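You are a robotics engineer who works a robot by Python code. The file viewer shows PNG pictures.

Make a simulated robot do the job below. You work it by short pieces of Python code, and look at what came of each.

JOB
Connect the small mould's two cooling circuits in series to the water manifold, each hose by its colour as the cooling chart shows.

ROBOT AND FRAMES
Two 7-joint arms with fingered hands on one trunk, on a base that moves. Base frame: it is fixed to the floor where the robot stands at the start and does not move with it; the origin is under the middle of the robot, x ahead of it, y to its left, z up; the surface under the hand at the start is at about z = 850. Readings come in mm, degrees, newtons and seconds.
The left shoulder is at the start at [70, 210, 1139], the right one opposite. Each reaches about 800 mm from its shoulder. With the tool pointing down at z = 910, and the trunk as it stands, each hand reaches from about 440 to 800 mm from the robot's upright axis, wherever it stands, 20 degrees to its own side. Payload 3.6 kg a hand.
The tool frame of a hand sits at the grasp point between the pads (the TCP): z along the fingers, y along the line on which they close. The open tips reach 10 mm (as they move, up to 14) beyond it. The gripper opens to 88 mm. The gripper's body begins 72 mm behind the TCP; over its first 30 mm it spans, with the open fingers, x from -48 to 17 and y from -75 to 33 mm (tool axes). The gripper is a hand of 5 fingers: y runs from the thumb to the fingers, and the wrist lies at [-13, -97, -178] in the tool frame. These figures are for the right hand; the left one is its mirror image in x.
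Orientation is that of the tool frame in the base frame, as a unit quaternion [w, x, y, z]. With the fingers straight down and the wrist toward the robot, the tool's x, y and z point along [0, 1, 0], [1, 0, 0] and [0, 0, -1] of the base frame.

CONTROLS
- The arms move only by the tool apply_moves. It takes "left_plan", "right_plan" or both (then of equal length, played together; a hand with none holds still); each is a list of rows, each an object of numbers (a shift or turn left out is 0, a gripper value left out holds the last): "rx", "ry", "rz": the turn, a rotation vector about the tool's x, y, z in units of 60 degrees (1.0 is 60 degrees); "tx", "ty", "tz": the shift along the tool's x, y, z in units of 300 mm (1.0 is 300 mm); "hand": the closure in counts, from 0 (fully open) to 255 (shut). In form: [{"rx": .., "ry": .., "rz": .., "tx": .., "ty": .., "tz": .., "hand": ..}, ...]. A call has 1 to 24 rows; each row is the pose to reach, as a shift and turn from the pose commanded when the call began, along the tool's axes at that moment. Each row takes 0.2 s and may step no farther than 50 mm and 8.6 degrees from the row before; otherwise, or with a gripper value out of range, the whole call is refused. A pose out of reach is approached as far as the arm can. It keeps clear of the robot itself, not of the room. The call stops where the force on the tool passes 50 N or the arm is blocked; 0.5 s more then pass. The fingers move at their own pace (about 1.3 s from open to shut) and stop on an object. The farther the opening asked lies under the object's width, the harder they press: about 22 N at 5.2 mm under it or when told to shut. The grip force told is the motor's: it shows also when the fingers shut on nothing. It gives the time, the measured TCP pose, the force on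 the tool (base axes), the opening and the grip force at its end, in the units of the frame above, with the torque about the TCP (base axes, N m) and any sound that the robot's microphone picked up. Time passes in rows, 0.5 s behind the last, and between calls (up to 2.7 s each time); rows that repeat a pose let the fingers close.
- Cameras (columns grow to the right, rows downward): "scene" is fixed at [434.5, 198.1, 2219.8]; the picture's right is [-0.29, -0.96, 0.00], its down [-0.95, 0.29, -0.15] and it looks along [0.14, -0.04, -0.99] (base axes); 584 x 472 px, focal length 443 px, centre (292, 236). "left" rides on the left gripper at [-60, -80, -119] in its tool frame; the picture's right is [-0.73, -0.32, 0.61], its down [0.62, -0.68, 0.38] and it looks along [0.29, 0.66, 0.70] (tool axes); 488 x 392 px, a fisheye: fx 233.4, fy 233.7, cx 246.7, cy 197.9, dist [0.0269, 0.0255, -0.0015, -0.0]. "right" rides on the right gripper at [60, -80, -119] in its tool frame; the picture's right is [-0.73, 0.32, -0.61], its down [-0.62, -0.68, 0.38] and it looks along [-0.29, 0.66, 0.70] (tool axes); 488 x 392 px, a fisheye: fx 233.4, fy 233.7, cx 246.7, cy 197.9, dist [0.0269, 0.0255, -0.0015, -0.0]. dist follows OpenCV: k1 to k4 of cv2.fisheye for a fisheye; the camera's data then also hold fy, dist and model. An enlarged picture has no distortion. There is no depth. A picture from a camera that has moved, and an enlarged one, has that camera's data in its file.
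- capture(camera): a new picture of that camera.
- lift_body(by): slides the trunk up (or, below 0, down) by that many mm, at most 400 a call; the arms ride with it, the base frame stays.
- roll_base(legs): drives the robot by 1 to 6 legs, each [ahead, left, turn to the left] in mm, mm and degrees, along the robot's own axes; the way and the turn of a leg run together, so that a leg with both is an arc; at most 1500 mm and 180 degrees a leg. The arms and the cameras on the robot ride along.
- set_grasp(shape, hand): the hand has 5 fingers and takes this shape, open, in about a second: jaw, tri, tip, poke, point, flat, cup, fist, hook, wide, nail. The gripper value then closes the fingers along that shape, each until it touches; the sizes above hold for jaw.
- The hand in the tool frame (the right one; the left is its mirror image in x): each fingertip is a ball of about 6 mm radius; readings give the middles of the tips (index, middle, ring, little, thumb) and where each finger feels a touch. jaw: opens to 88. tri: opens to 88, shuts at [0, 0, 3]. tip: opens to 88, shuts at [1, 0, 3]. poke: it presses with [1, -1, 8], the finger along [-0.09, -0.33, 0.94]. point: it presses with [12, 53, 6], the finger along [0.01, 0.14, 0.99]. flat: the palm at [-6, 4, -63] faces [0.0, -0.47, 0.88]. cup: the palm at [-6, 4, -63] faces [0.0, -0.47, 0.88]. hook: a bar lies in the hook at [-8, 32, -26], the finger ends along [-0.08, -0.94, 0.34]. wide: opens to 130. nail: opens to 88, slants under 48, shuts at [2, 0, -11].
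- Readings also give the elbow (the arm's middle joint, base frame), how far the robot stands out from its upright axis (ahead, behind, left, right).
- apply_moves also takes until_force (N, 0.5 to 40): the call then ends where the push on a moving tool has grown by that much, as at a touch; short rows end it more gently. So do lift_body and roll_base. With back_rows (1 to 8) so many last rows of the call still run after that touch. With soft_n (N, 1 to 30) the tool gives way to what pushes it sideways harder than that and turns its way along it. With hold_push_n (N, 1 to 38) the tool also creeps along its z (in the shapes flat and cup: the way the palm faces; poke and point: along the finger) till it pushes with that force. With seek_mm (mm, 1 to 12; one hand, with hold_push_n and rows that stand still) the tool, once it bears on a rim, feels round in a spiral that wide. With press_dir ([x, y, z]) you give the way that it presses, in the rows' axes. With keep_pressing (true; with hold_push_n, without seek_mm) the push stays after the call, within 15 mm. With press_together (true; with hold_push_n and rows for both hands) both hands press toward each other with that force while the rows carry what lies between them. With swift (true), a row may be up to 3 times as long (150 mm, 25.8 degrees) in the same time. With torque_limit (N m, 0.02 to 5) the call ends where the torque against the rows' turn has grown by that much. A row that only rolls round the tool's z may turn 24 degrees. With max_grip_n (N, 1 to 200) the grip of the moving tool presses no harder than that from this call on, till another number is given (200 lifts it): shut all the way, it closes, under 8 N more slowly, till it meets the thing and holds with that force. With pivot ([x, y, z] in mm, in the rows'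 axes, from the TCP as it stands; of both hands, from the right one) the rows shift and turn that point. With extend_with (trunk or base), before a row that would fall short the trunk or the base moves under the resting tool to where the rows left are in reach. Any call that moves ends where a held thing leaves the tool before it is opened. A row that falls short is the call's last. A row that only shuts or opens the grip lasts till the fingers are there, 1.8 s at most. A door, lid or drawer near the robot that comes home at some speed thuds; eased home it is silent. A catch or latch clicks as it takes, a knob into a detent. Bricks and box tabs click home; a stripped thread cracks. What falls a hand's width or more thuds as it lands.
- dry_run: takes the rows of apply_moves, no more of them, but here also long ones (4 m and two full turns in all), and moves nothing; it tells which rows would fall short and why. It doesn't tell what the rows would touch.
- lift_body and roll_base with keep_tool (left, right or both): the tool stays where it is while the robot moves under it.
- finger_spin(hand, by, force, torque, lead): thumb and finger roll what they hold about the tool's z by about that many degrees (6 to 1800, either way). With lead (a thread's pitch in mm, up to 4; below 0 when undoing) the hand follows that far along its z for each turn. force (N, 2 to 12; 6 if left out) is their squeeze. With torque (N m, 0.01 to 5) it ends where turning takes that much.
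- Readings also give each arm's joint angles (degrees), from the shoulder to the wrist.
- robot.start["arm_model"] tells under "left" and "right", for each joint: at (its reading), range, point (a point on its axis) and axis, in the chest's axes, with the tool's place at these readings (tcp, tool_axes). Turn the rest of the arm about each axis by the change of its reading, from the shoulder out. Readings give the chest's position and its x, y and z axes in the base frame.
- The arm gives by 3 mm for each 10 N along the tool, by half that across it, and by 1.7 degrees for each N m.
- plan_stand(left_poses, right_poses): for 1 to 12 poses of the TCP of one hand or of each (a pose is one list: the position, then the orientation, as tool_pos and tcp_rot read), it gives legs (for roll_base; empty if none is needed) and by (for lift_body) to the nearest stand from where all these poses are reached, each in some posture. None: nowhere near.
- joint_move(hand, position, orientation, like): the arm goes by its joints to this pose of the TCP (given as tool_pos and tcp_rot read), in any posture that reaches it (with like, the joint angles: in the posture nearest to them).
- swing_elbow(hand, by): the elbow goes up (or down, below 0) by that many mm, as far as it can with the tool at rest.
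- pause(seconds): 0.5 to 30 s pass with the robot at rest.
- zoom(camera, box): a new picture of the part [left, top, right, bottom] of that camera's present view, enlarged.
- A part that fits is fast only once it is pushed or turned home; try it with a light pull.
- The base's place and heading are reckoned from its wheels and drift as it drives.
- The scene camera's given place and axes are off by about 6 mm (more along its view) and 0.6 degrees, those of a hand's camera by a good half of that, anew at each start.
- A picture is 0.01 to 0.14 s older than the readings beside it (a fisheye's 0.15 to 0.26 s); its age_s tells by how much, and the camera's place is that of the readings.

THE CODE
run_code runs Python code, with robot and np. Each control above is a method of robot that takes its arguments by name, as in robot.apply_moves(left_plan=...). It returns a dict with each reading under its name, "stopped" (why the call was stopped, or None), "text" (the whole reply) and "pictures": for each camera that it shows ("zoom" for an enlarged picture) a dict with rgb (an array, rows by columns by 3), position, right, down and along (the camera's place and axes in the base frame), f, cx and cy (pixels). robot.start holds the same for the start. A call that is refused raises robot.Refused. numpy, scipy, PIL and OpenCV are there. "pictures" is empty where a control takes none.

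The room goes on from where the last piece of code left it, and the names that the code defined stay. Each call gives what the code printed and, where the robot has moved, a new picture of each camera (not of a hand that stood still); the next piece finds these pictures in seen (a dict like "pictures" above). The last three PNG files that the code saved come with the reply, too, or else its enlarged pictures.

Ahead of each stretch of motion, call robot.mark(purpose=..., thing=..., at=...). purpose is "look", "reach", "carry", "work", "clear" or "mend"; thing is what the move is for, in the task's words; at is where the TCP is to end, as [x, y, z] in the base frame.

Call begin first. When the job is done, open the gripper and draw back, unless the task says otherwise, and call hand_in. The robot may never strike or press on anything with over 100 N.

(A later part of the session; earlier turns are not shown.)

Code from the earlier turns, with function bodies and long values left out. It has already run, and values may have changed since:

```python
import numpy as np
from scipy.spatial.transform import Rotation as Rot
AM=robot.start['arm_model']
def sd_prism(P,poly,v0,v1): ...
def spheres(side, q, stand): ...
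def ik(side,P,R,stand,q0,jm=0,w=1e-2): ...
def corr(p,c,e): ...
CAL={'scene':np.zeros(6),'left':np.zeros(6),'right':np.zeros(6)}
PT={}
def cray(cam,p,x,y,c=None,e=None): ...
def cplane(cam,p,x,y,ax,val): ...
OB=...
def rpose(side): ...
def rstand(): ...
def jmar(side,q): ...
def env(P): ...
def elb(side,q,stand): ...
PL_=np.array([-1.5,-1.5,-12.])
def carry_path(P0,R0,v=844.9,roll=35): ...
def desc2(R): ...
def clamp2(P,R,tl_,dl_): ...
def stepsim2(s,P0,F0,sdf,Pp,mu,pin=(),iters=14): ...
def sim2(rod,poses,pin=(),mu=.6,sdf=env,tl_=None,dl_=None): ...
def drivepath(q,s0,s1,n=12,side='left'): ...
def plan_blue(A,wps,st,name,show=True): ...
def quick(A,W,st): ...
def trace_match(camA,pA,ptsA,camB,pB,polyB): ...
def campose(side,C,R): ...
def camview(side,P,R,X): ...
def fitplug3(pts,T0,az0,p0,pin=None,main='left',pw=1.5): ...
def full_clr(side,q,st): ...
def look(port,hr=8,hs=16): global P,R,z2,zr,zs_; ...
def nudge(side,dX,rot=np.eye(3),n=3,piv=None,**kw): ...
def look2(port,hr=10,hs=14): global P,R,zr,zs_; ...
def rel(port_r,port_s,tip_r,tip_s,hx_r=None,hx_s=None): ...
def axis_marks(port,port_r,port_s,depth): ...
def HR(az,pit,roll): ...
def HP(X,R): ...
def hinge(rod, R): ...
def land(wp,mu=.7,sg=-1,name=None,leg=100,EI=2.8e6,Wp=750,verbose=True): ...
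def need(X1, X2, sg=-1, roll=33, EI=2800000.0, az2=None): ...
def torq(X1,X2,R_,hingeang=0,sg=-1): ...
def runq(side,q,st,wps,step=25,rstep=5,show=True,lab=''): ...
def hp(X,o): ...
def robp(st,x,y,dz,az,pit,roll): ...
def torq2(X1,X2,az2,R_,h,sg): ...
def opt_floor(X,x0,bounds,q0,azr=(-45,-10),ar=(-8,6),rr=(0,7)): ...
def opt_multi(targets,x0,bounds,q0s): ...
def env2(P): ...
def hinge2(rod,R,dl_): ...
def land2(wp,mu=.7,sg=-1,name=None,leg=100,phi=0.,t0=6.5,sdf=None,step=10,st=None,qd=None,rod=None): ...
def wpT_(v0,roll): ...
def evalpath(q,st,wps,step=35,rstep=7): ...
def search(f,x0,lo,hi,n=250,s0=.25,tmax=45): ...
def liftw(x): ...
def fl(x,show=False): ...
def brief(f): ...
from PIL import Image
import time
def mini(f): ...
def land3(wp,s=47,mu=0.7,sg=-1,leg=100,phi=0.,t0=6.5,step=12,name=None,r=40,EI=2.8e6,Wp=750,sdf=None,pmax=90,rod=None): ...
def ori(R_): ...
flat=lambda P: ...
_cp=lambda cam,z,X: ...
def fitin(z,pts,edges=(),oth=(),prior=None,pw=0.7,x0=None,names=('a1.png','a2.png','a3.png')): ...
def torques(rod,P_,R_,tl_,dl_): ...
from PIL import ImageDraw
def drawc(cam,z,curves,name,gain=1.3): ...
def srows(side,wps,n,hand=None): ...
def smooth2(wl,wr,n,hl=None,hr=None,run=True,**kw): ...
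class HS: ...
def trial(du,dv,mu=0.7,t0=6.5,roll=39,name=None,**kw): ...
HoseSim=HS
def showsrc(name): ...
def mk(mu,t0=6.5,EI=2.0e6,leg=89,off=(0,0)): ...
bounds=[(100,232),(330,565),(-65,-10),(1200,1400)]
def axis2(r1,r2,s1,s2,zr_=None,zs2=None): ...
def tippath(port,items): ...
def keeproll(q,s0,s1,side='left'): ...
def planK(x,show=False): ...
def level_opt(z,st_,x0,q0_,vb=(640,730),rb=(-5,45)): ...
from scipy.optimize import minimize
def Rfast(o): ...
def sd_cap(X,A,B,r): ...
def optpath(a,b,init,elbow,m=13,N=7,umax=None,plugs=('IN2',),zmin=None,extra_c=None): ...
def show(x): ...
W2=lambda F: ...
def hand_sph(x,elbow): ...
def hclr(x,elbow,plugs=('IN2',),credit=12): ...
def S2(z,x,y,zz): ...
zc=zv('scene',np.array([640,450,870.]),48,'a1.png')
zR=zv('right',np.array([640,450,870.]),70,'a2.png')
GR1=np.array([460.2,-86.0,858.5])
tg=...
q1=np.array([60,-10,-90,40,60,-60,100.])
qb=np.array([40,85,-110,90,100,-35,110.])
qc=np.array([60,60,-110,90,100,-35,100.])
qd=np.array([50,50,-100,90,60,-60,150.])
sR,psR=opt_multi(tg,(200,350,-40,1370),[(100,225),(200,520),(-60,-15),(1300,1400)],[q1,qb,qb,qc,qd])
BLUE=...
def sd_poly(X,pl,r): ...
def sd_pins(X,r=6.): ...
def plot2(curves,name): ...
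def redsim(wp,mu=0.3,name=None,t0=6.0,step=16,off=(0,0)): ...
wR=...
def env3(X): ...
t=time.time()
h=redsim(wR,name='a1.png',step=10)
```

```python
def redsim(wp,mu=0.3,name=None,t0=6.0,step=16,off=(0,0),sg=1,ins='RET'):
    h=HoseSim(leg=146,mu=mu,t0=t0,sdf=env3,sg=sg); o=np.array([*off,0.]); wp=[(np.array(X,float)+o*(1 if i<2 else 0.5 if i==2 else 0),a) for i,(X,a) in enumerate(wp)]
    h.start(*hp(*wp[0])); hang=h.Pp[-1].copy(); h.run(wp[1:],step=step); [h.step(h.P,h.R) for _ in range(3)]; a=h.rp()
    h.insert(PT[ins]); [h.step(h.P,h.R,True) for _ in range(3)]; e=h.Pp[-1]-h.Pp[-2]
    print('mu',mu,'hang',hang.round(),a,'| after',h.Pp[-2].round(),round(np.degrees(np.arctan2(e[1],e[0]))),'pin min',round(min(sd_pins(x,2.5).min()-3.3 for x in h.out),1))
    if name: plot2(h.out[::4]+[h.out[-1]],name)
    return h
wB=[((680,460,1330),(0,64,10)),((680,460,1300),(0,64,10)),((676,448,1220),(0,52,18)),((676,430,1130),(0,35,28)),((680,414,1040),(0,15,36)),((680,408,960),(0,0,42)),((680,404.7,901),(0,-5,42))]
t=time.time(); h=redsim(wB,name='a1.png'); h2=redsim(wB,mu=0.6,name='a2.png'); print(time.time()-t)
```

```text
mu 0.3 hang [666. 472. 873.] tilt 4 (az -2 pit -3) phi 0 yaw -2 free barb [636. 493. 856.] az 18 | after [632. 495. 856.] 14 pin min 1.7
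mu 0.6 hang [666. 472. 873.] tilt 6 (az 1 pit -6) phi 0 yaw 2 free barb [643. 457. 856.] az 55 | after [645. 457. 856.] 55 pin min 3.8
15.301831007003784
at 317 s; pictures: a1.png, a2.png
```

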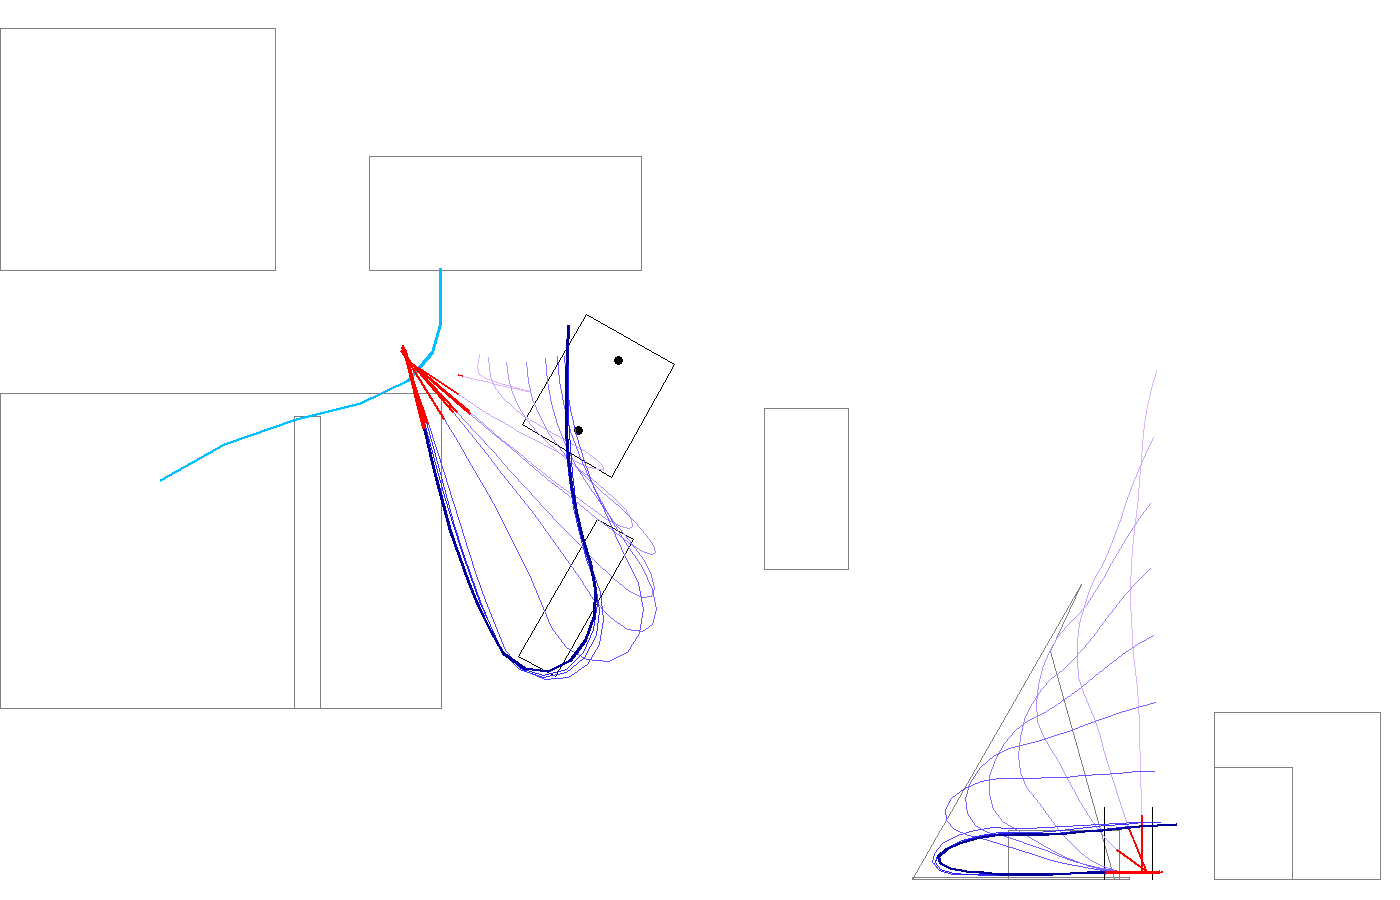

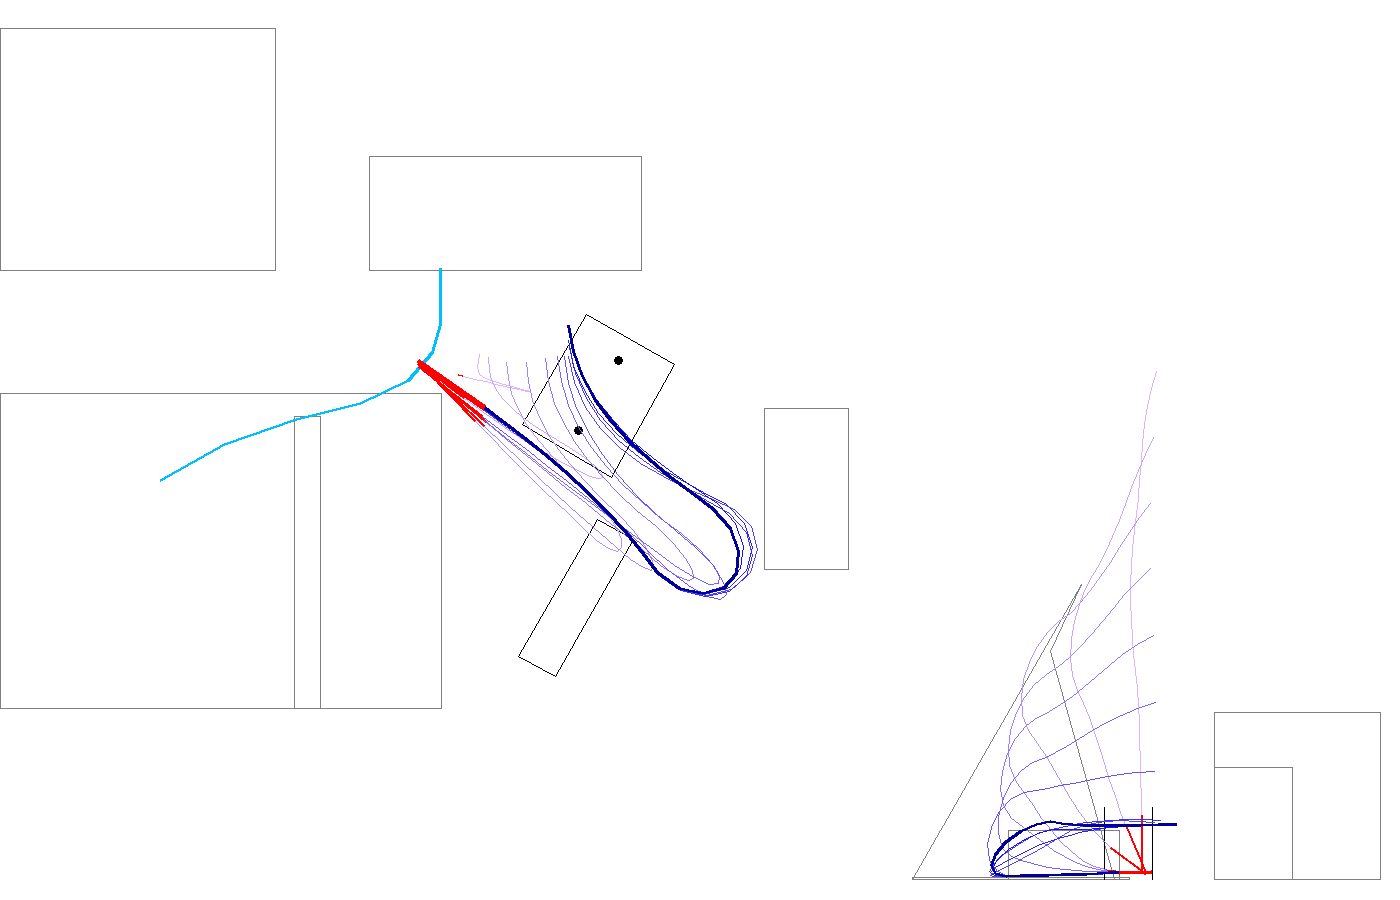

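```python
import time
r=robot.capture(camera='scene'); im=Image.fromarray(r['pictures']['scene']['rgb']).resize((1168,944),Image.LANCZOS); im.save('s.png')
import inspect
print([m for m in dir(HoseSim) if not m.startswith('__')]); 
for c in HoseSim.__mro__: print(c)
print(rstand(), rpose('left'), rpose('right'))
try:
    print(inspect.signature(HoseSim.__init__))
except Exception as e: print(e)
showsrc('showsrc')
```

```text
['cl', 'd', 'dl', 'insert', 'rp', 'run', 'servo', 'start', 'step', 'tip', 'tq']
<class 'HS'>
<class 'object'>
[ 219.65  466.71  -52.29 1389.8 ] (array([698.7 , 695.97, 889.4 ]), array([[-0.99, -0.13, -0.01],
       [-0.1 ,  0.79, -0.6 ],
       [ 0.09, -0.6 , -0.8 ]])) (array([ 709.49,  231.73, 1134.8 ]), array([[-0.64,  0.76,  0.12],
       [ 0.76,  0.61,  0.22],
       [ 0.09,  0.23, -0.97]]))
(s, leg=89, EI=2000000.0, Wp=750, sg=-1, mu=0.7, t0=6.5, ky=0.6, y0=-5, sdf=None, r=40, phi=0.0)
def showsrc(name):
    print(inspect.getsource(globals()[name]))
at 317 s; pictures: s.png
```

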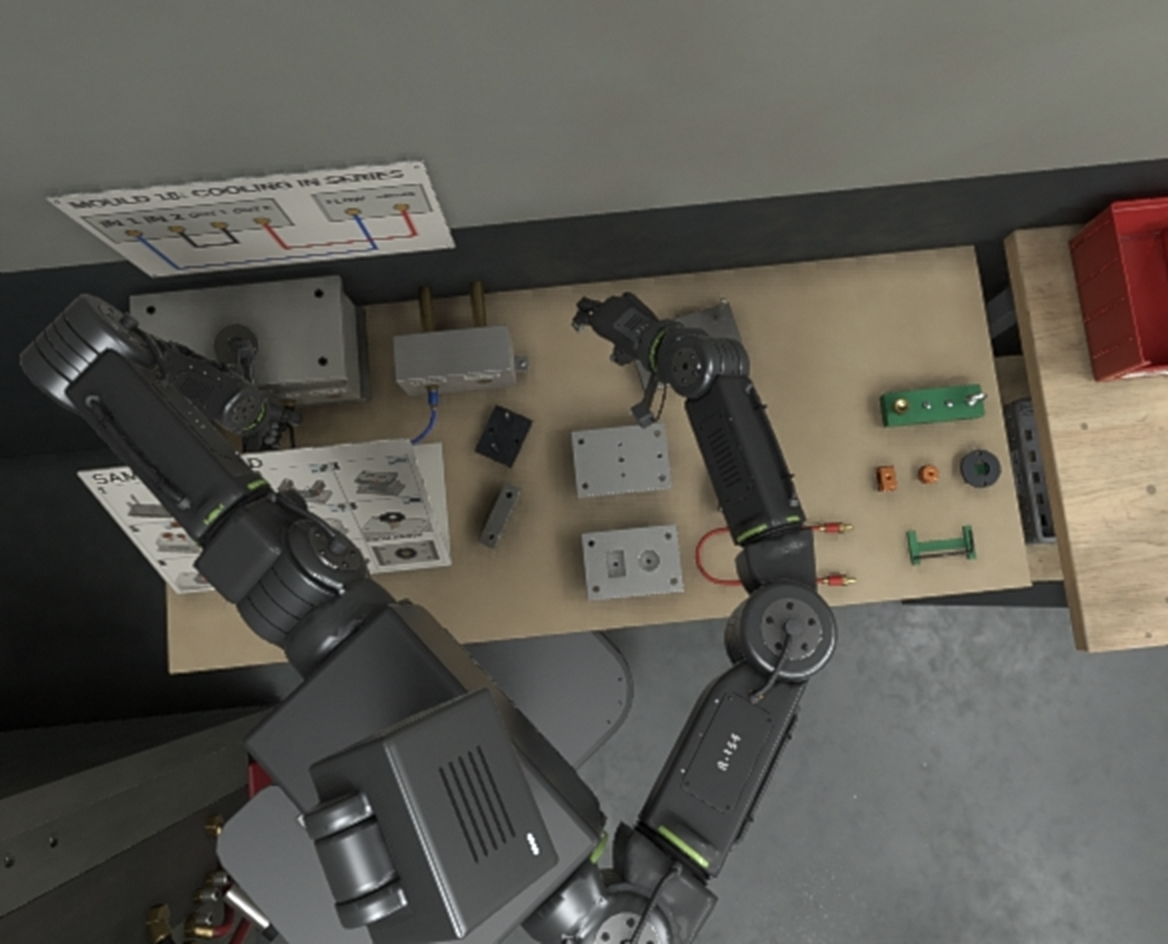

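```python
print(wB)
t=time.time(); h=redsim(wB,0.5,'a1.png'); print(time.time()-t)
```

```text
[((680, 460, 1330), (0, 64, 10)), ((680, 460, 1300), (0, 64, 10)), ((676, 448, 1220), (0, 52, 18)), ((676, 430, 1130), (0, 35, 28)), ((680, 414, 1040), (0, 15, 36)), ((680, 408, 960), (0, 0, 42)), ((680, 404.7, 901), (0, -5, 42))]
mu 0.5 hang [666. 472. 873.] tilt 6 (az 1 pit -6) phi 0 yaw 1 free barb [631. 473. 857.] az 32 | after [630. 473. 856.] 32 pin min 3.1
7.691540718078613
at 317 s; pictures: a1.png
```

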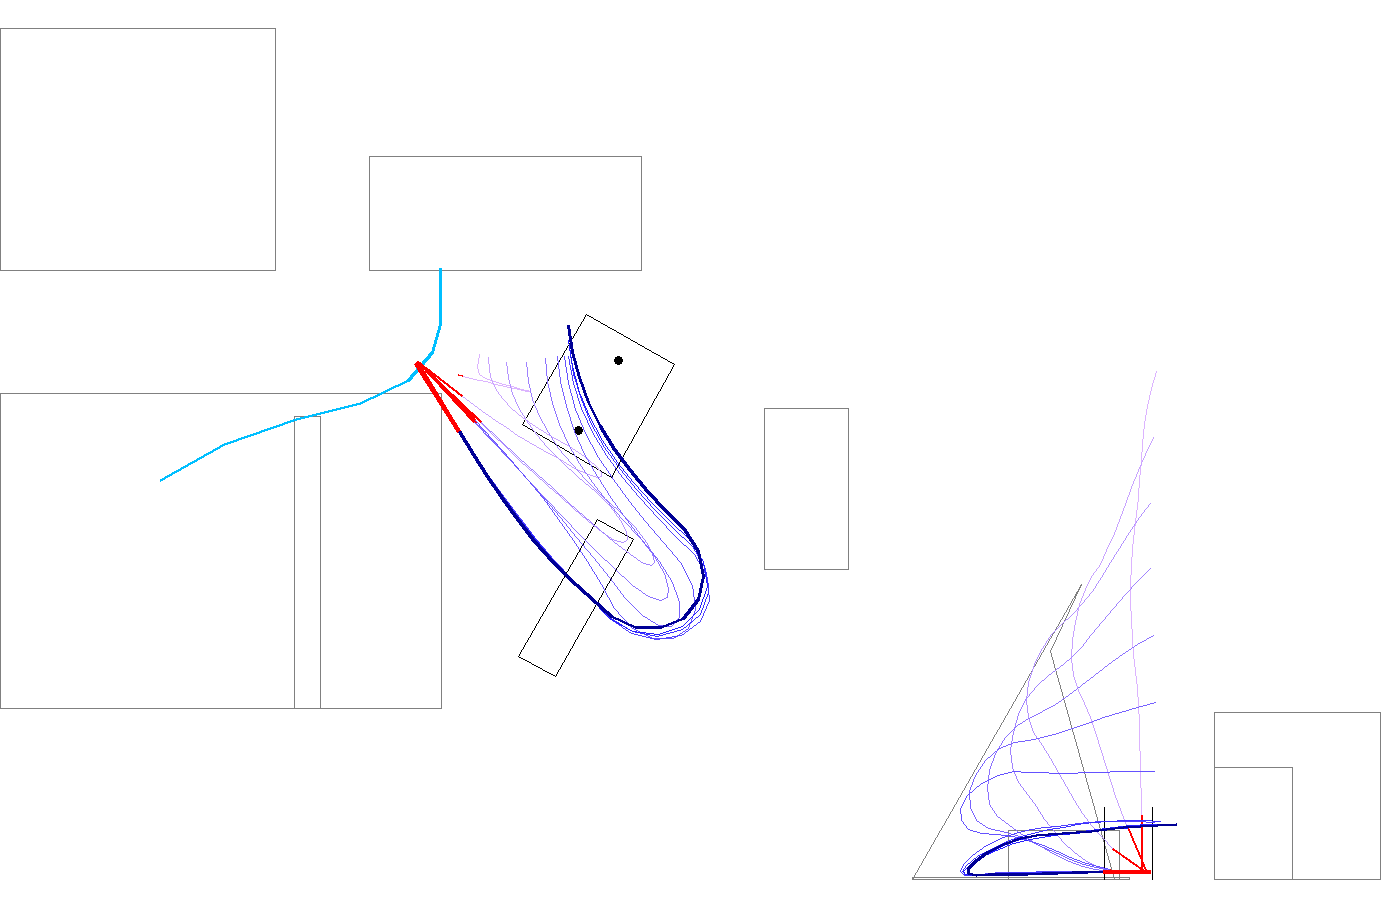

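```python
import os; print(os.cpu_count())
def mkB(u0=670,v0=452,az=-18,vm=455,um=676,r1=10):
    return [((u0,v0,1330),(az,64,r1)),((u0,v0,1300),(az,64,r1)),((um,(v0+vm)/2,1220),(az,52,18)),((um,vm,1130),(az,35,26)),((um,vm-8,1040),(az,15,32)),((680,420,965),(az,0,38)),((680,406,925),(az*0.6,-3,42)),((680,404.7,901),(0,-5,42))]
for i,(kw,mu) in enumerate([(dict(),0.5),(dict(az=-30),0.5),(dict(az=-18,v0=440,vm=465),0.5)]):
    print(kw); h=redsim(mkB(**kw),mu,f'a{i+1}.png')
```

```text
2
{}
mu 0.5 hang [660. 468. 873.] tilt 4 (az -2 pit -3) phi 0 yaw -3 free barb [632. 486. 856.] az 10 | after [632. 487. 856.] 8 pin min 2.2
{'az': -30}
mu 0.5 hang [664. 470. 873.] tilt 4 (az -2 pit -3) phi 0 yaw -3 free barb [640. 486. 856.] az 10 | after [637. 486. 856.] 10 pin min 1.5
{'az': -18, 'v0': 440, 'vm': 465}
mu 0.5 hang [660. 456. 873.] tilt 4 (az -2 pit -3) phi 0 yaw -3 free barb [633. 480. 856.] az 3 | after [634. 481. 856.] 4 pin min 2.2
at 317 s; pictures: a1.png, a2.png, a3.png
```

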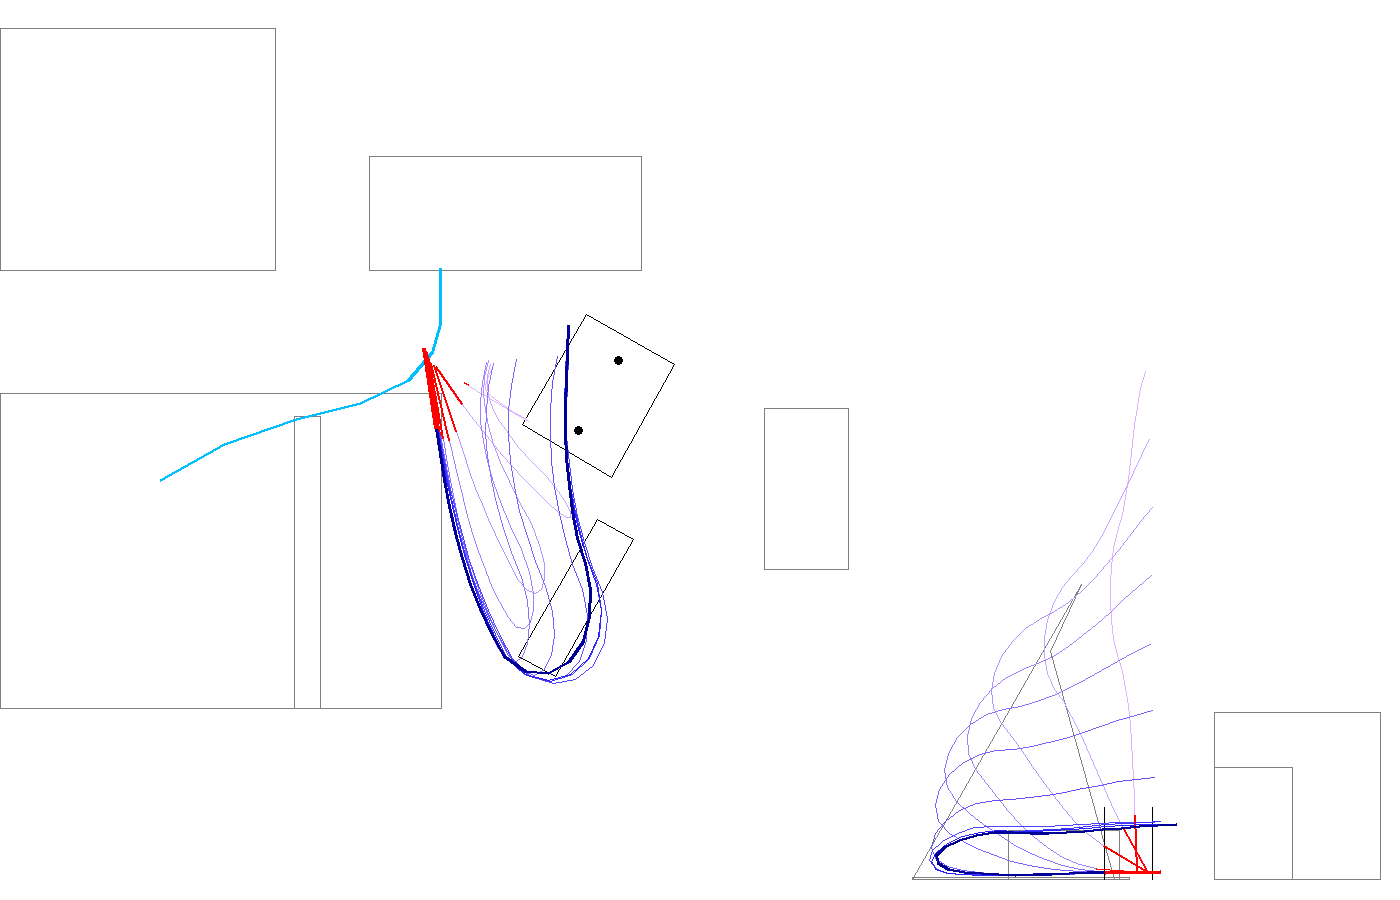

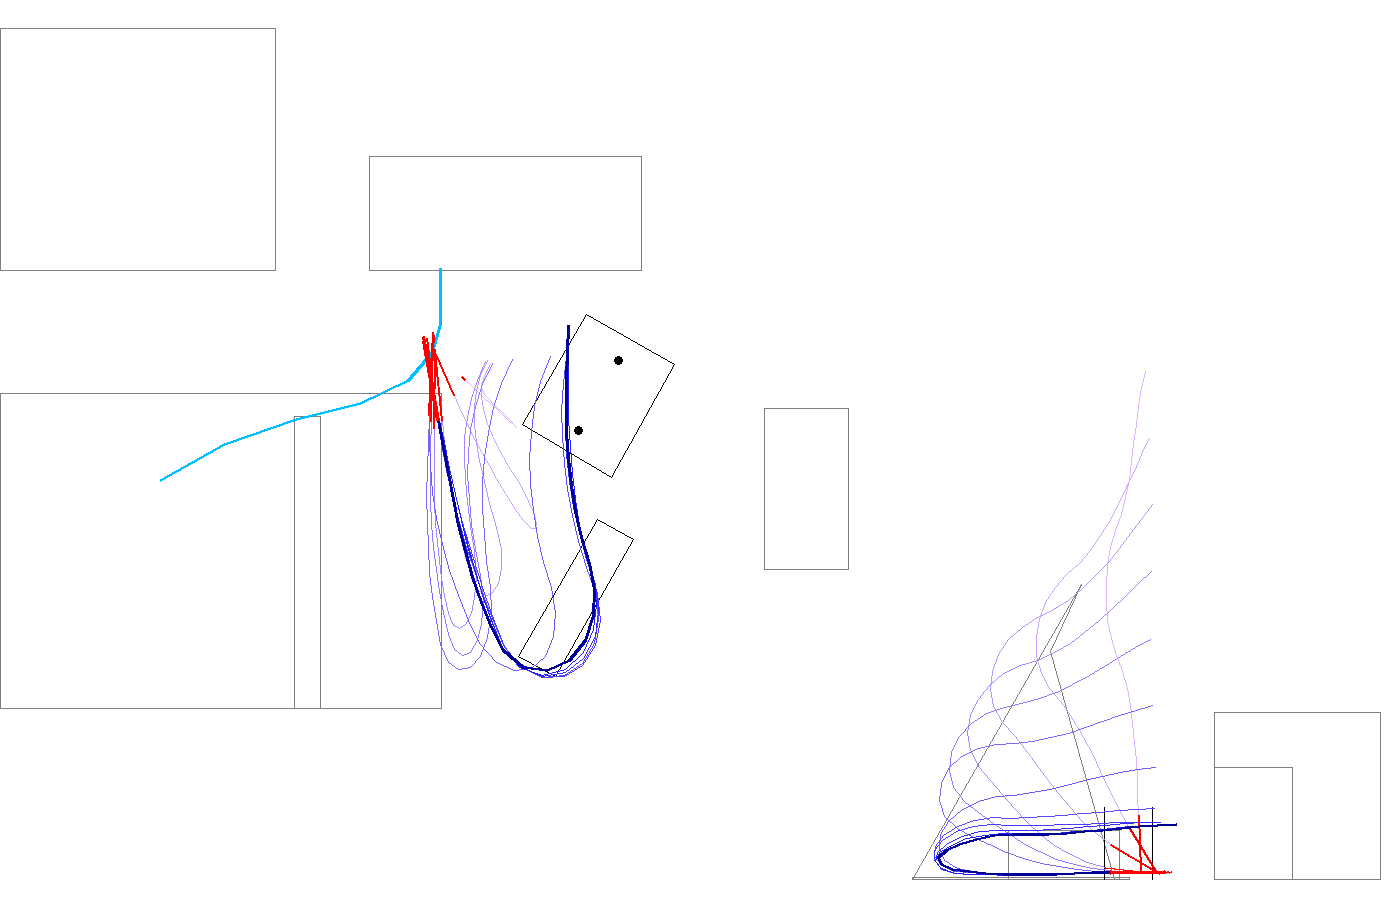

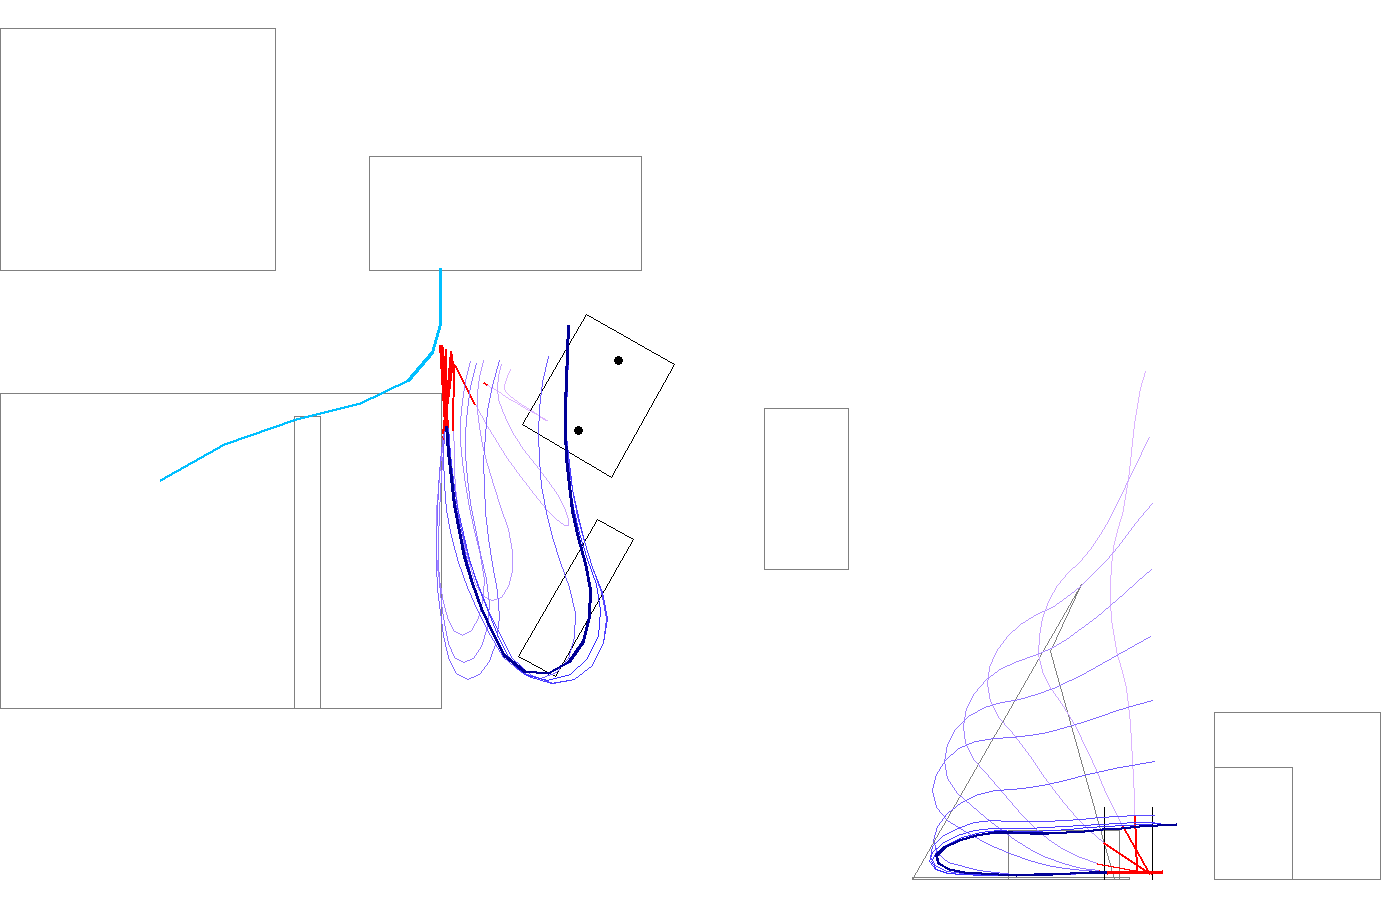

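```python
for q_,R_,X_ in psR: print(q_.round(),X_,ori(R_))
print(PL_)
tg=[((380.8,-80,858.5),(-100,-92),(0,8),(0,7)),((690,404.7,900),(-3,3),(-6,3),(39,45)),((625,477,858.5),(-5,5),(-3,8),(0,7)),((690,634.8,900),(-3,3),(-6,3),(0,8))]
t=time.time()
stX,psX=opt_multi(tg,sR,bounds,[psR[0][0],psR[2][0],psR[3][0],psR[1][0]]); print(time.time()-t)
```

```text
[ 50.   4. -96.  47.  22. -63. 121.] [460.2 -86.  858.5] (np.float64(-104.24884376903503), np.float64(7.587005749926487), np.float64(1.7156382832469774))
[  35.   87. -114.   80.   80.  -45.  150.] [681.  634.8 899.5] (np.float64(-2.3550675283233446), np.float64(-8.291554076480303), np.float64(1.3644792225857025))
[  35.   89. -115.   80.   78.  -35.  157.] [700.  634.8 899.5] (np.float64(0.6080779201046079), np.float64(-6.827191484617758e-16), np.float64(7.679747256372291))
[  46.   87. -110.   92.   83.  -26.  157.] [690.  404.7 899.5] (np.float64(-1.589623331516873), np.float64(-0.3275358072707281), np.float64(38.5716963803464))
[ 33.  74. -95.  87.  56. -59. 158.] [675. 435. 858.] (np.float64(-25.610656015838217), np.float64(-4.95121825571955), np.float64(8.03016084006017))
[ -1.5  -1.5 -12. ]
score -0.2 st [ 100.  330.  -52. 1400.] eq 0.0
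   (380.8, -80, 858.5) [ 45. -10. -96.  39.  22. -69. 125.] [-95.   6.   5.] jm 12 (308, 502, 38) [ 375.  193. 1190.]
   (690, 404.7, 900) [  44.   81. -105.   85.   90.  -22.  148.] [ 1.  2. 44.] jm 24 (1, 119, 27) [ 572.  556. 1340.]
   (625, 477, 858.5) [  39.   68. -104.   84.   61.  -66.  172.] [-5. -3.  0.] jm 0 (0, 109, 9) [ 575.  511. 1286.]
   (690, 634.8, 900) [  38.   84. -112.   74.   75.  -41.  156.] [2. 2. 6.] jm 16 (1, 16, 25) [ 563.  571. 1344.]
9.510600805282593
at 317 s; pictures: none, as the robot has not moved
```

```python
q0s=[p[0] for p in psX]
print('a');stA,psA=opt_multi(tg[1:],[150,420,-35,1380],bounds,q0s[1:])
print('b');stB,psB=opt_multi(tg[:2],sR,bounds,q0s[:2])
print('c');stC,psC=opt_multi(tg[2:],[150,420,-35,1380],bounds,q0s[2:])
print('d');stD,psD=opt_multi(tg[2:3],[150,420,-35,1380],bounds,q0s[2:3])
print('e');stE,psE=opt_multi(tg[1:2],[150,420,-35,1380],bounds,q0s[1:2])
```

```text
a
score 4.5 st [ 100.  330.  -33. 1400.] eq 0.2
   (690, 404.7, 900) [  61.   57. -109.   73.   90.  -44.  137.] [-3. -2. 39.] jm 35 (5, 126, 10) [ 542.  582. 1299.]
   (625, 477, 858.5) [  67.   41. -136.   74.   75.  -64.  169.] [-5. -3.  0.] jm 3 (5, 109, 9) [ 556.  505. 1285.]
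   (690, 634.8, 900) [  59.   64. -115.   63.   79.  -59.  136.] [ 3. -6.  8.] jm 22 (5, 9, 25) [ 525.  621. 1308.]
b
score 28.2 st [ 109.  373.  -65. 1400.] eq 0.0
   (380.8, -80, 858.5) [  60.   -1. -125.   49.   51.  -59.  141.] [-100.    8.    7.] jm 22 (314, 517, 40) [ 412.  155. 1235.]
   (690, 404.7, 900) [  47.   88. -117.   88.   98.  -19.  150.] [ 3. -2. 39.] jm 22 (28, 127, 10) [ 615.  513. 1363.]
c
score 5.5 st [ 100.  330.  -32. 1400.] eq 0.8
   (625, 477, 858.5) [  68.   38. -138.   73.   77.  -64.  168.] [-5. -3.  0.] jm 4 (6, 109, 9) [ 553.  504. 1285.]
   (690, 634.8, 900) [  63.   61. -122.   62.   82.  -58.  136.] [ 3. -6.  8.] jm 23 (6, 9, 25) [ 526.  618. 1310.]
d
score 8.6 st [ 100.  330.  -26. 1400.] eq 0.0
   (625, 477, 858.5) [  69.   28. -140.   62.   90.  -65.  165.] [ 5. -3.  0.] jm 7 (9, 115, 9) [ 536.  496. 1278.]
e
score 28.3 st [ 115.  330.  -62. 1400.] eq 0.1
   (690, 404.7, 900) [  53.   88. -125.   88.  100.  -17.  145.] [ 3. -2. 39.] jm 22 (28, 127, 10) [ 611.  501. 1366.]
at 317 s; pictures: none, as the robot has not moved
```

```python
bw=[(60,230),(50,565),(-70,45),(1200,1400)]
for x0,q0_ in [([180,200,10,1300],[40,30,-60,70,30,-50,120]),([150,250,-10,1380],psD[0][0])]:
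    stD2,psD2=opt_multi(tg[2:3],x0,bw,[q0_])
    stC2,psC2=opt_multi(tg[2:],stD2,bw,[psD2[0][0],psC[1][0]])
    stA2,psA2=opt_multi(tg[1:],stD2,bw,[psA[0][0],psD2[0][0],psC[1][0]])
```

```text
score 36.5 st [  60.   50.  -10. 1398.] eq 0.0
   (625, 477, 858.5) [  52.   39. -105.   38.   54.  -53.  135.] [-0.  8.  0.] jm 28 (36, 116, 9) [ 386.  381. 1232.]
score 6.5 st [ 100.  565.  -28. 1400.] eq 1.4
   (625, 477, 858.5) [  52.  -10. -122.    7.   81.  -76.  150.] [-4.  4.  2.] jm 5 (10, 112, 9) [ 421.  545. 1205.]
   (690, 634.8, 900) [  68.   28. -123.   51.   90.  -72.  149.] [ 3. -6.  8.] jm 9 (7, 8, 25) [ 543.  708. 1280.]
score -7.7 st [  60.  401.  -23. 1400.] eq 1.3
   (690, 404.7, 900) [ 58.   5. -97.  -4. 105. -63.  95.] [-3. -6. 39.] jm -6 (-8, 123, 27) [ 442.  464. 1234.]
   (625, 477, 858.5) [  55.   18. -105.   41.   63.  -79.  160.] [5. 4. 1.] jm 2 (3, 118, 9) [ 453.  538. 1221.]
   (690, 634.8, 900) [  69.   30. -140.   35.  107.  -60.  125.] [ 3. -6.  8.] jm 7 (-7, 10, 25) [ 487.  600. 1279.]
score 36.5 st [  89.   50.   -1. 1397.] eq 0.0
   (625, 477, 858.5) [  58.   30. -119.   39.   59.  -53.  137.] [-0.  7.  0.] jm 28 (36, 116, 9) [ 393.  385. 1237.]
score -2.8 st [  91.  432.  -21. 1400.] eq 0.1
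   (625, 477, 858.5) [  57.   13. -114.   45.   67.  -80.  169.] [5. 7. 0.] jm 1 (-3, 119, 9) [ 479.  551. 1225.]
   (690, 634.8, 900) [  67.   35. -123.   50.   86.  -68.  138.] [ 3. -6.  8.] jm 13 (-3, 9, 25) [ 511.  660. 1283.]
score -12.3 st [  71.  440.  -23. 1400.] eq 0.1
   (690, 404.7, 900) [ 58.   1. -96.  -3. 102. -63. 100.] [-3. -6. 39.] jm -5 (-12, 123, 27) [ 447.  486. 1237.]
   (625, 477, 858.5) [  57.   15. -112.   43.   68.  -77.  165.] [4. 6. 3.] jm 4 (-2, 117, 9) [ 466.  556. 1227.]
   (690, 634.8, 900) [  61.   34. -109.   41.   79.  -72.  132.] [ 3. -6.  8.] jm 9 (-12, 9, 25) [ 489.  653. 1263.]
at 317 s; pictures: none, as the robot has not moved
```

```python
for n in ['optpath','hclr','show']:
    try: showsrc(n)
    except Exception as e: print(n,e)
F=[(381,-76,900,-95,10,4),(395,-55,1000,-95,35,4),(420,-20,1150,-90,55,4),(440,10,1320,-80,64,4),(460,60,1400,-70,64,4),(560,250,1400,-45,64,8),(665,440,1390,-18,64,10),(665,440,1300,-18,64,10),(672,452,1220,-18,52,18),(672,465,1130,-18,35,26),(672,457,1040,-18,15,32),(680,420,965,-18,0,38),(680,406,925,-10,-3,42),(680,404.7,901,0,-5,42)]
def trace(q,st,F,side='left'):
    q=np.array(q,float)
    for f in F:
        qs=runq(side,q,st,W2([f]),lab=str(np.round(f).astype(int).tolist())); q=qs[-1]
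    return q
q_=trace(psB[0][0],stB,F)
```

```text
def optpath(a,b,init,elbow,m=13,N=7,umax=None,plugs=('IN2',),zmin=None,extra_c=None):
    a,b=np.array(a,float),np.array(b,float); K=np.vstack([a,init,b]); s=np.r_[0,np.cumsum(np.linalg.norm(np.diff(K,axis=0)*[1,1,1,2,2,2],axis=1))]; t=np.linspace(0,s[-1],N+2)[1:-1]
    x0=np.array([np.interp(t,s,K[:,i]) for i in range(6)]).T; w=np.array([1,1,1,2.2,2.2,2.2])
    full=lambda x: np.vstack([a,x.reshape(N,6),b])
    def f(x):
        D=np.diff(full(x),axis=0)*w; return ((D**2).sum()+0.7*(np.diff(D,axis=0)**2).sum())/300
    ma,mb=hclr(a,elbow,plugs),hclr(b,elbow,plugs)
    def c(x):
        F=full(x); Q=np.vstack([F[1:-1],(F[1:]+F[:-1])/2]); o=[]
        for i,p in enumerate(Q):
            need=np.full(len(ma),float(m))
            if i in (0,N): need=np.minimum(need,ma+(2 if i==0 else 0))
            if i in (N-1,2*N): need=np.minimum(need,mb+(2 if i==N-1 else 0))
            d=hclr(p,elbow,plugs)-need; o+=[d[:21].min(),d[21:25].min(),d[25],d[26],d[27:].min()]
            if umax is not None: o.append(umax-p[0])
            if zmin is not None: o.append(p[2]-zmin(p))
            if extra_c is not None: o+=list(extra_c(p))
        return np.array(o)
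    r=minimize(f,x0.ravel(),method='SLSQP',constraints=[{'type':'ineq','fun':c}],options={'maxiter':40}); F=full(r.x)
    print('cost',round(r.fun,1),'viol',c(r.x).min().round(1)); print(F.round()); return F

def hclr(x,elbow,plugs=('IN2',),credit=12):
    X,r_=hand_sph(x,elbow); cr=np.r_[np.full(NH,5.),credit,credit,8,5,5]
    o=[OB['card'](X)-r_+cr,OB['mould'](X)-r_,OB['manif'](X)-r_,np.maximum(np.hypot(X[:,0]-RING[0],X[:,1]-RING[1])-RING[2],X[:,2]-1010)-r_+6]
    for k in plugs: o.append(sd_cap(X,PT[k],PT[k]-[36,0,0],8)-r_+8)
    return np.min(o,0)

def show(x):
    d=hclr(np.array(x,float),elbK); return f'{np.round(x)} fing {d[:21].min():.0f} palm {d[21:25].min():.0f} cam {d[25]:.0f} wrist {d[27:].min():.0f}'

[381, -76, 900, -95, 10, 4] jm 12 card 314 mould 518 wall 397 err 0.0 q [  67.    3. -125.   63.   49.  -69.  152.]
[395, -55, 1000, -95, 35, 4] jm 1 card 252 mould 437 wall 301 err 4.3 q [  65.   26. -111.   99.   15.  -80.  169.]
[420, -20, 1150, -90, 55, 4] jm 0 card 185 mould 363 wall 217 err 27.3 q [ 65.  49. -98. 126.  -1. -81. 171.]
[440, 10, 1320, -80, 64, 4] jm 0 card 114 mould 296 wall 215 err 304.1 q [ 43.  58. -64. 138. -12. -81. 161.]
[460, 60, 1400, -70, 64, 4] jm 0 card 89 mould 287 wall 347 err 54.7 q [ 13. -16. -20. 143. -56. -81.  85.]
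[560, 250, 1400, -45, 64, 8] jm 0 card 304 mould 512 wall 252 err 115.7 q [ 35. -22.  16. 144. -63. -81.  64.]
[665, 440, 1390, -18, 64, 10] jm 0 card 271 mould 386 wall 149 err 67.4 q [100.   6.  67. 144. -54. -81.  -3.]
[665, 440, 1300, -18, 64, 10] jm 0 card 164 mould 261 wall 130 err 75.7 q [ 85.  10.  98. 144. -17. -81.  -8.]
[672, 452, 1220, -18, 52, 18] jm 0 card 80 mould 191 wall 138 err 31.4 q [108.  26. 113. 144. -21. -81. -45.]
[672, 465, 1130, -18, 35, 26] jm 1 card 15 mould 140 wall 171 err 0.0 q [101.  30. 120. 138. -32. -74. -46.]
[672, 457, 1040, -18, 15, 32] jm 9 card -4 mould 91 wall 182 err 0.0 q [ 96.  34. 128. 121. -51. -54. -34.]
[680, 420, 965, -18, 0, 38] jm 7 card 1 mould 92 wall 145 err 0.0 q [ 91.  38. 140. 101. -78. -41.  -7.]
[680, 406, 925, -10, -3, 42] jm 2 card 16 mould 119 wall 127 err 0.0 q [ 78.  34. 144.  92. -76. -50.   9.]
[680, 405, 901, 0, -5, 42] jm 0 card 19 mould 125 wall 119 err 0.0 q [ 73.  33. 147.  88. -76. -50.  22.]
at 317 s; pictures: none, as the robot has not moved
```

```python
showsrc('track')
def optK(K,x0,bnd,q0s,maxiter=40,wj=1.3,lam=2e-4,chest=None):
    # K: list of 6 (lo,hi) ranges or numbers
    rg=np.array(AM['left']['range'],float);sc=np.array([5,5,1,5.]);n=len(K)
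    KB=[[(k,k) if np.isscalar(k) else k for k in row] for row in K]
    free=[[i for i,b in enumerate(row) if b[0]!=b[1]] for row in KB]
    off=np.cumsum([4]+[7+len(f) for f in free])
    def parts(x):
        st=x[:4]*sc;o=[]
        for i in range(n):
            f=np.array([b[0] for b in KB[i]],float);f[free[i]]=x[off[i]+7:off[i+1]];o.append((x[off[i]:off[i]+7],f))
        return st,o
    def one(st,q,f):
        P_,R_=hp(f[:3],f[3:]);S_,r,P,Rt=spheres('left',q,st)
        e=np.r_[P-P_,Rot.from_matrix(R_.T@Rt).as_rotvec()*200]
        g=np.r_[(OB['card'](S_)-r+8)[[1,4,9,10,17,18,19,24,25,27,28,29,31,33,35,37,38]],(q-rg[:,0])*wj,(rg[:,1]-q)*wj]
        return e,g
    cache={}
    def ev(x):
        k=x.tobytes()
        if k not in cache:
            cache.clear();st,o=parts(x);cache[k]=[[one(st,*p) for p in o],None]
        return cache[k]
    def jac(x):
        c=ev(x)
        if c[1] is None:
            ng=len(c[0][0][1]);Je=np.zeros((6*n,len(x)));Jg=np.zeros((ng*n,len(x)));Jg[:,-1]=-1
            for i in range(n):
                for j in list(range(4))+list(range(off[i],off[i+1])):
                    y=x.copy();y[j]+=1e-3;st,o=parts(y);e,g=one(st,*o[i]);Je[6*i:6*i+6,j]=(e-c[0][i][0])/1e-3;Jg[ng*i:ng*i+ng,j]=(g-c[0][i][1])/1e-3
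            c[1]=(Je,Jg)
        return c[1]
    xi=list(np.array(x0)/sc);bd=[(a/s,b/s) for (a,b),s in zip(bnd,sc)]
    for i in range(n):
        f=np.array([np.mean(b) for b in KB[i]]);q,_=ik('left',*hp(f[:3],f[3:]),np.array(x0,float),np.array(q0s[i],float),jm=-20);xi+=list(q)+list(f[free[i]]);bd+=[(None,None)]*7+[KB[i][j] for j in free[i]]
    idx=np.array([np.arange(off[i],off[i]+7) for i in range(n)])
    def cost(x):
        D=np.diff(x[idx],axis=0);g=np.zeros(len(x));g[-1]=-1
        for i in range(n-1):g[idx[i+1]]+=2*lam*D[i];g[idx[i]]-=2*lam*D[i]
        return -x[-1]+lam*(D**2).sum(),g
    r=minimize(cost,np.r_[xi,-20],jac=True,method='SLSQP',bounds=bd+[(None,None)],constraints=[{'type':'eq','fun':lambda x:np.concatenate([c[0] for c in ev(x)[0]]),'jac':lambda x:jac(x)[0]},{'type':'ineq','fun':lambda x:np.concatenate([c[1] for c in ev(x)[0]])-x[-1],'jac':lambda x:jac(x)[1]}],options={'maxiter':maxiter})
    st,o=parts(r.x);print('score',round(r.x[-1],1),'st',st.round(),'eq',max(np.abs(c[0]).max() for c in ev(r.x)[0]).round(1))
    for q,f in o:print('  ',f.round().astype(int).tolist(),q.round().astype(int).tolist(),'jm',round(jmar('left',q)),full_clr('left',q,st)[:2],elb('left',q,st).round())
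    return st,o
K2=[(665,440,1340,-18,64,(0,20)),(672,465,1130,-18,35,(15,35)),(680,420,965,-18,0,38),(697,404.7,900,0,-3,40),(625,477,858.5,0,(-3,8),(0,7))]
bw2=[(-100,230),(-100,565),(-70,45),(1200,1400)]
t=time.time();st2,o2=optK(K2,[60,100,-10,1380],bw2,[[40,10,-20,120,-30,-50,80],[45,40,-70,100,20,-40,110],[50,50,-90,70,50,-40,120],[50,50,-100,60,60,-40,130],psD2[0][0]]);print(time.time()-t)
```

```text
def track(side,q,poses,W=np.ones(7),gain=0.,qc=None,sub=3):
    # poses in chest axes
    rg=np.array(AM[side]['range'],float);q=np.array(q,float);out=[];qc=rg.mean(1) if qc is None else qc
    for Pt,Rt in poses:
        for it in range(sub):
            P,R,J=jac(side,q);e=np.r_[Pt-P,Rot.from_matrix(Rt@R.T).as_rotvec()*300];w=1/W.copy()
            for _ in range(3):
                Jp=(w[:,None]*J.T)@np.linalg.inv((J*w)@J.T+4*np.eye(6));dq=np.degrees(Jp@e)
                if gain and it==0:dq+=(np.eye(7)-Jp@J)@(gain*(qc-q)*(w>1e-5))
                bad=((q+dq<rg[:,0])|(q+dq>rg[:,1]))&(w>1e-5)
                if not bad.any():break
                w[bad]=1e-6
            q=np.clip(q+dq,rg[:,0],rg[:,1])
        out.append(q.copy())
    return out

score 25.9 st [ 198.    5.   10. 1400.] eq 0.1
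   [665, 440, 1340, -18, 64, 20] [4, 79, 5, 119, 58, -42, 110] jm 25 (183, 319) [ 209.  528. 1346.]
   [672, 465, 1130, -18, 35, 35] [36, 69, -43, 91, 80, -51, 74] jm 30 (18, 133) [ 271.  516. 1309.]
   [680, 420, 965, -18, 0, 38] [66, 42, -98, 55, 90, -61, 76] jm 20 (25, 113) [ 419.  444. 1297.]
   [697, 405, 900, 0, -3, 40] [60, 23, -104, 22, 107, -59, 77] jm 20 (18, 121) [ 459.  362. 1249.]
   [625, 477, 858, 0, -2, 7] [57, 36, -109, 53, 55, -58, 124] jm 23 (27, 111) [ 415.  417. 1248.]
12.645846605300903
at 317 s; pictures: none, as the robot has not moved
```

```python
print(corr(seen['scene'],CAL['scene'],np.zeros(3))[0])
K1=[(380.8,-80,858.5,(-99,-91),(0,8),(0,7)),((395,420),(-60,-20),1050,(-120,-70),45,(0,10)),((430,500),(-40,40),1320,(-130,-50),64,(-5,15)),((450,540),(0,120),1400,(-110,-30),64,(-5,20))]
t=time.time();st1,o1=optK(K1,[0,100,0,1380],bw2,[[30,10,-20,70,0,-30,60],[20,30,-10,100,10,-30,80],[10,60,0,120,30,-40,100],[5,70,5,120,50,-40,110]]);print(time.time()-t)
t=time.time();st1b,o1b=optK(K1,[0,300,-30,1380],[(-100,230),(280,565),(-70,45),(1200,1400)],[p[0] for p in o1]);print(time.time()-t)
```

```text
[ 388.02  279.21 2216.  ]
score 52.7 st [-100. -100.    2. 1400.] eq 1.1
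   [381, -80, 858, -99, 8, 0] [39, 18, -87, 70, 7, -40, 78] jm 41 (444, 659) [ 151.  183. 1167.]
   [409, -42, 1050, -91, 45, 1] [38, 41, -66, 99, 41, -28, 72] jm 45 (410, 608) [ 121.  298. 1212.]
   [496, -13, 1320, -79, 64, 10] [65, 44, -58, 97, 80, -39, 70] jm 42 (409, 611) [ 177.  316. 1314.]
   [500, 55, 1400, -71, 64, 5] [79, 55, -64, 101, 78, -40, 84] jm 41 (445, 630) [ 152.  354. 1374.]
6.73051905632019
score 47.9 st [-100.  373.  -70. 1398.] eq 0.1
   [381, -80, 858, -99, 8, 7] [56, 22, -106, 39, 47, -44, 115] jm 37 (378, 576) [ 289.  187. 1227.]
   [415, -58, 1050, -119, 45, 7] [36, 62, -60, 88, 36, -22, 101] jm 56 (214, 416) [ 403.  368. 1273.]
   [473, -16, 1320, -116, 64, 1] [59, 89, -62, 107, 59, -21, 106] jm 37 (267, 454) [ 421.  455. 1394.]
   [513, 37, 1400, -94, 64, 20] [82, 96, -70, 104, 88, -37, 88] jm 40 (283, 464) [ 411.  489. 1408.]
11.624057292938232
at 317 s; pictures: none, as the robot has not moved
```

```python
t=time.time();st3,o3=optK(K1+K2[:4],[80,60,0,1380],bw2,[p[0] for p in o1]+[p[0] for p in o2[:4]],maxiter=45);print(time.time()-t)
```

```text
score 21.6 st [ 166.   45.   10. 1375.] eq 0.0
   [381, -80, 858, -92, 8, 0] [-8, -2, -74, 87, -40, -64, 73] jm 17 (380, 614) [ 166.  223. 1071.]
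   [414, -46, 1050, -100, 45, 6] [23, 23, -82, 127, 9, -56, 85] jm 17 (220, 431) [ 296.  380. 1108.]
   [500, -29, 1320, -102, 64, 15] [62, 22, -61, 127, 70, -53, 88] jm 17 (161, 363) [ 440.  405. 1252.]
   [528, 46, 1400, -100, 64, 10] [67, 30, -46, 127, 83, -61, 87] jm 17 (182, 377) [ 429.  446. 1288.]
   [665, 440, 1340, -18, 64, 19] [48, 75, -37, 119, 50, -51, 121] jm 25 (184, 320) [ 227.  569. 1330.]
   [672, 465, 1130, -18, 35, 27] [50, 66, -57, 98, 63, -54, 96] jm 27 (16, 139) [ 267.  554. 1294.]
   [680, 420, 965, -18, 0, 38] [70, 36, -99, 54, 90, -64, 80] jm 17 (21, 114) [ 411.  464. 1281.]
   [697, 405, 900, 0, -3, 40] [64, 16, -112, 19, 113, -61, 79] jm 17 (14, 121) [ 447.  373. 1236.]
13.075077295303345
at 317 s; pictures: none, as the robot has not moved
```

```python
t=time.time();st4,o4=optK(K1+K2[:4],[40,250,-25,1380],[(-100,230),(250,565),(-70,45),(1200,1400)],[p[0] for p in o3],maxiter=45);print(time.time()-t)
```

```text
score 19.5 st [  -1.  257.  -44. 1391.] eq 0.0
   [381, -80, 858, -99, 8, 7] [40, 8, -81, 61, 11, -66, 108] jm 15 (285, 483) [ 349.  232. 1159.]
   [410, -52, 1050, -94, 45, 9] [24, 33, -53, 111, 2, -61, 115] jm 20 (166, 366) [ 386.  381. 1151.]
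   [470, -11, 1320, -109, 64, 5] [53, 62, -49, 127, 45, -46, 113] jm 17 (165, 357) [ 478.  450. 1308.]
   [503, 52, 1400, -92, 64, 16] [75, 76, -57, 129, 64, -49, 117] jm 15 (231, 406) [ 467.  507. 1381.]
   [665, 440, 1340, -18, 64, 20] [78, 126, -80, 129, 34, -51, 156] jm 15 (183, 319) [ 270.  660. 1428.]
   [672, 465, 1130, -18, 35, 23] [49, 111, -85, 110, 44, -38, 155] jm 17 (15, 143) [ 356.  619. 1448.]
   [680, 420, 965, -18, 0, 38] [53, 77, -94, 62, 105, -51, 96] jm 30 (27, 113) [ 452.  522. 1332.]
   [697, 405, 900, 0, -3, 40] [61, 58, -131, 36, 149, -46, 91] jm 15 (12, 120) [ 475.  437. 1285.]
14.492692708969116
at 317 s; pictures: none, as the robot has not moved
```

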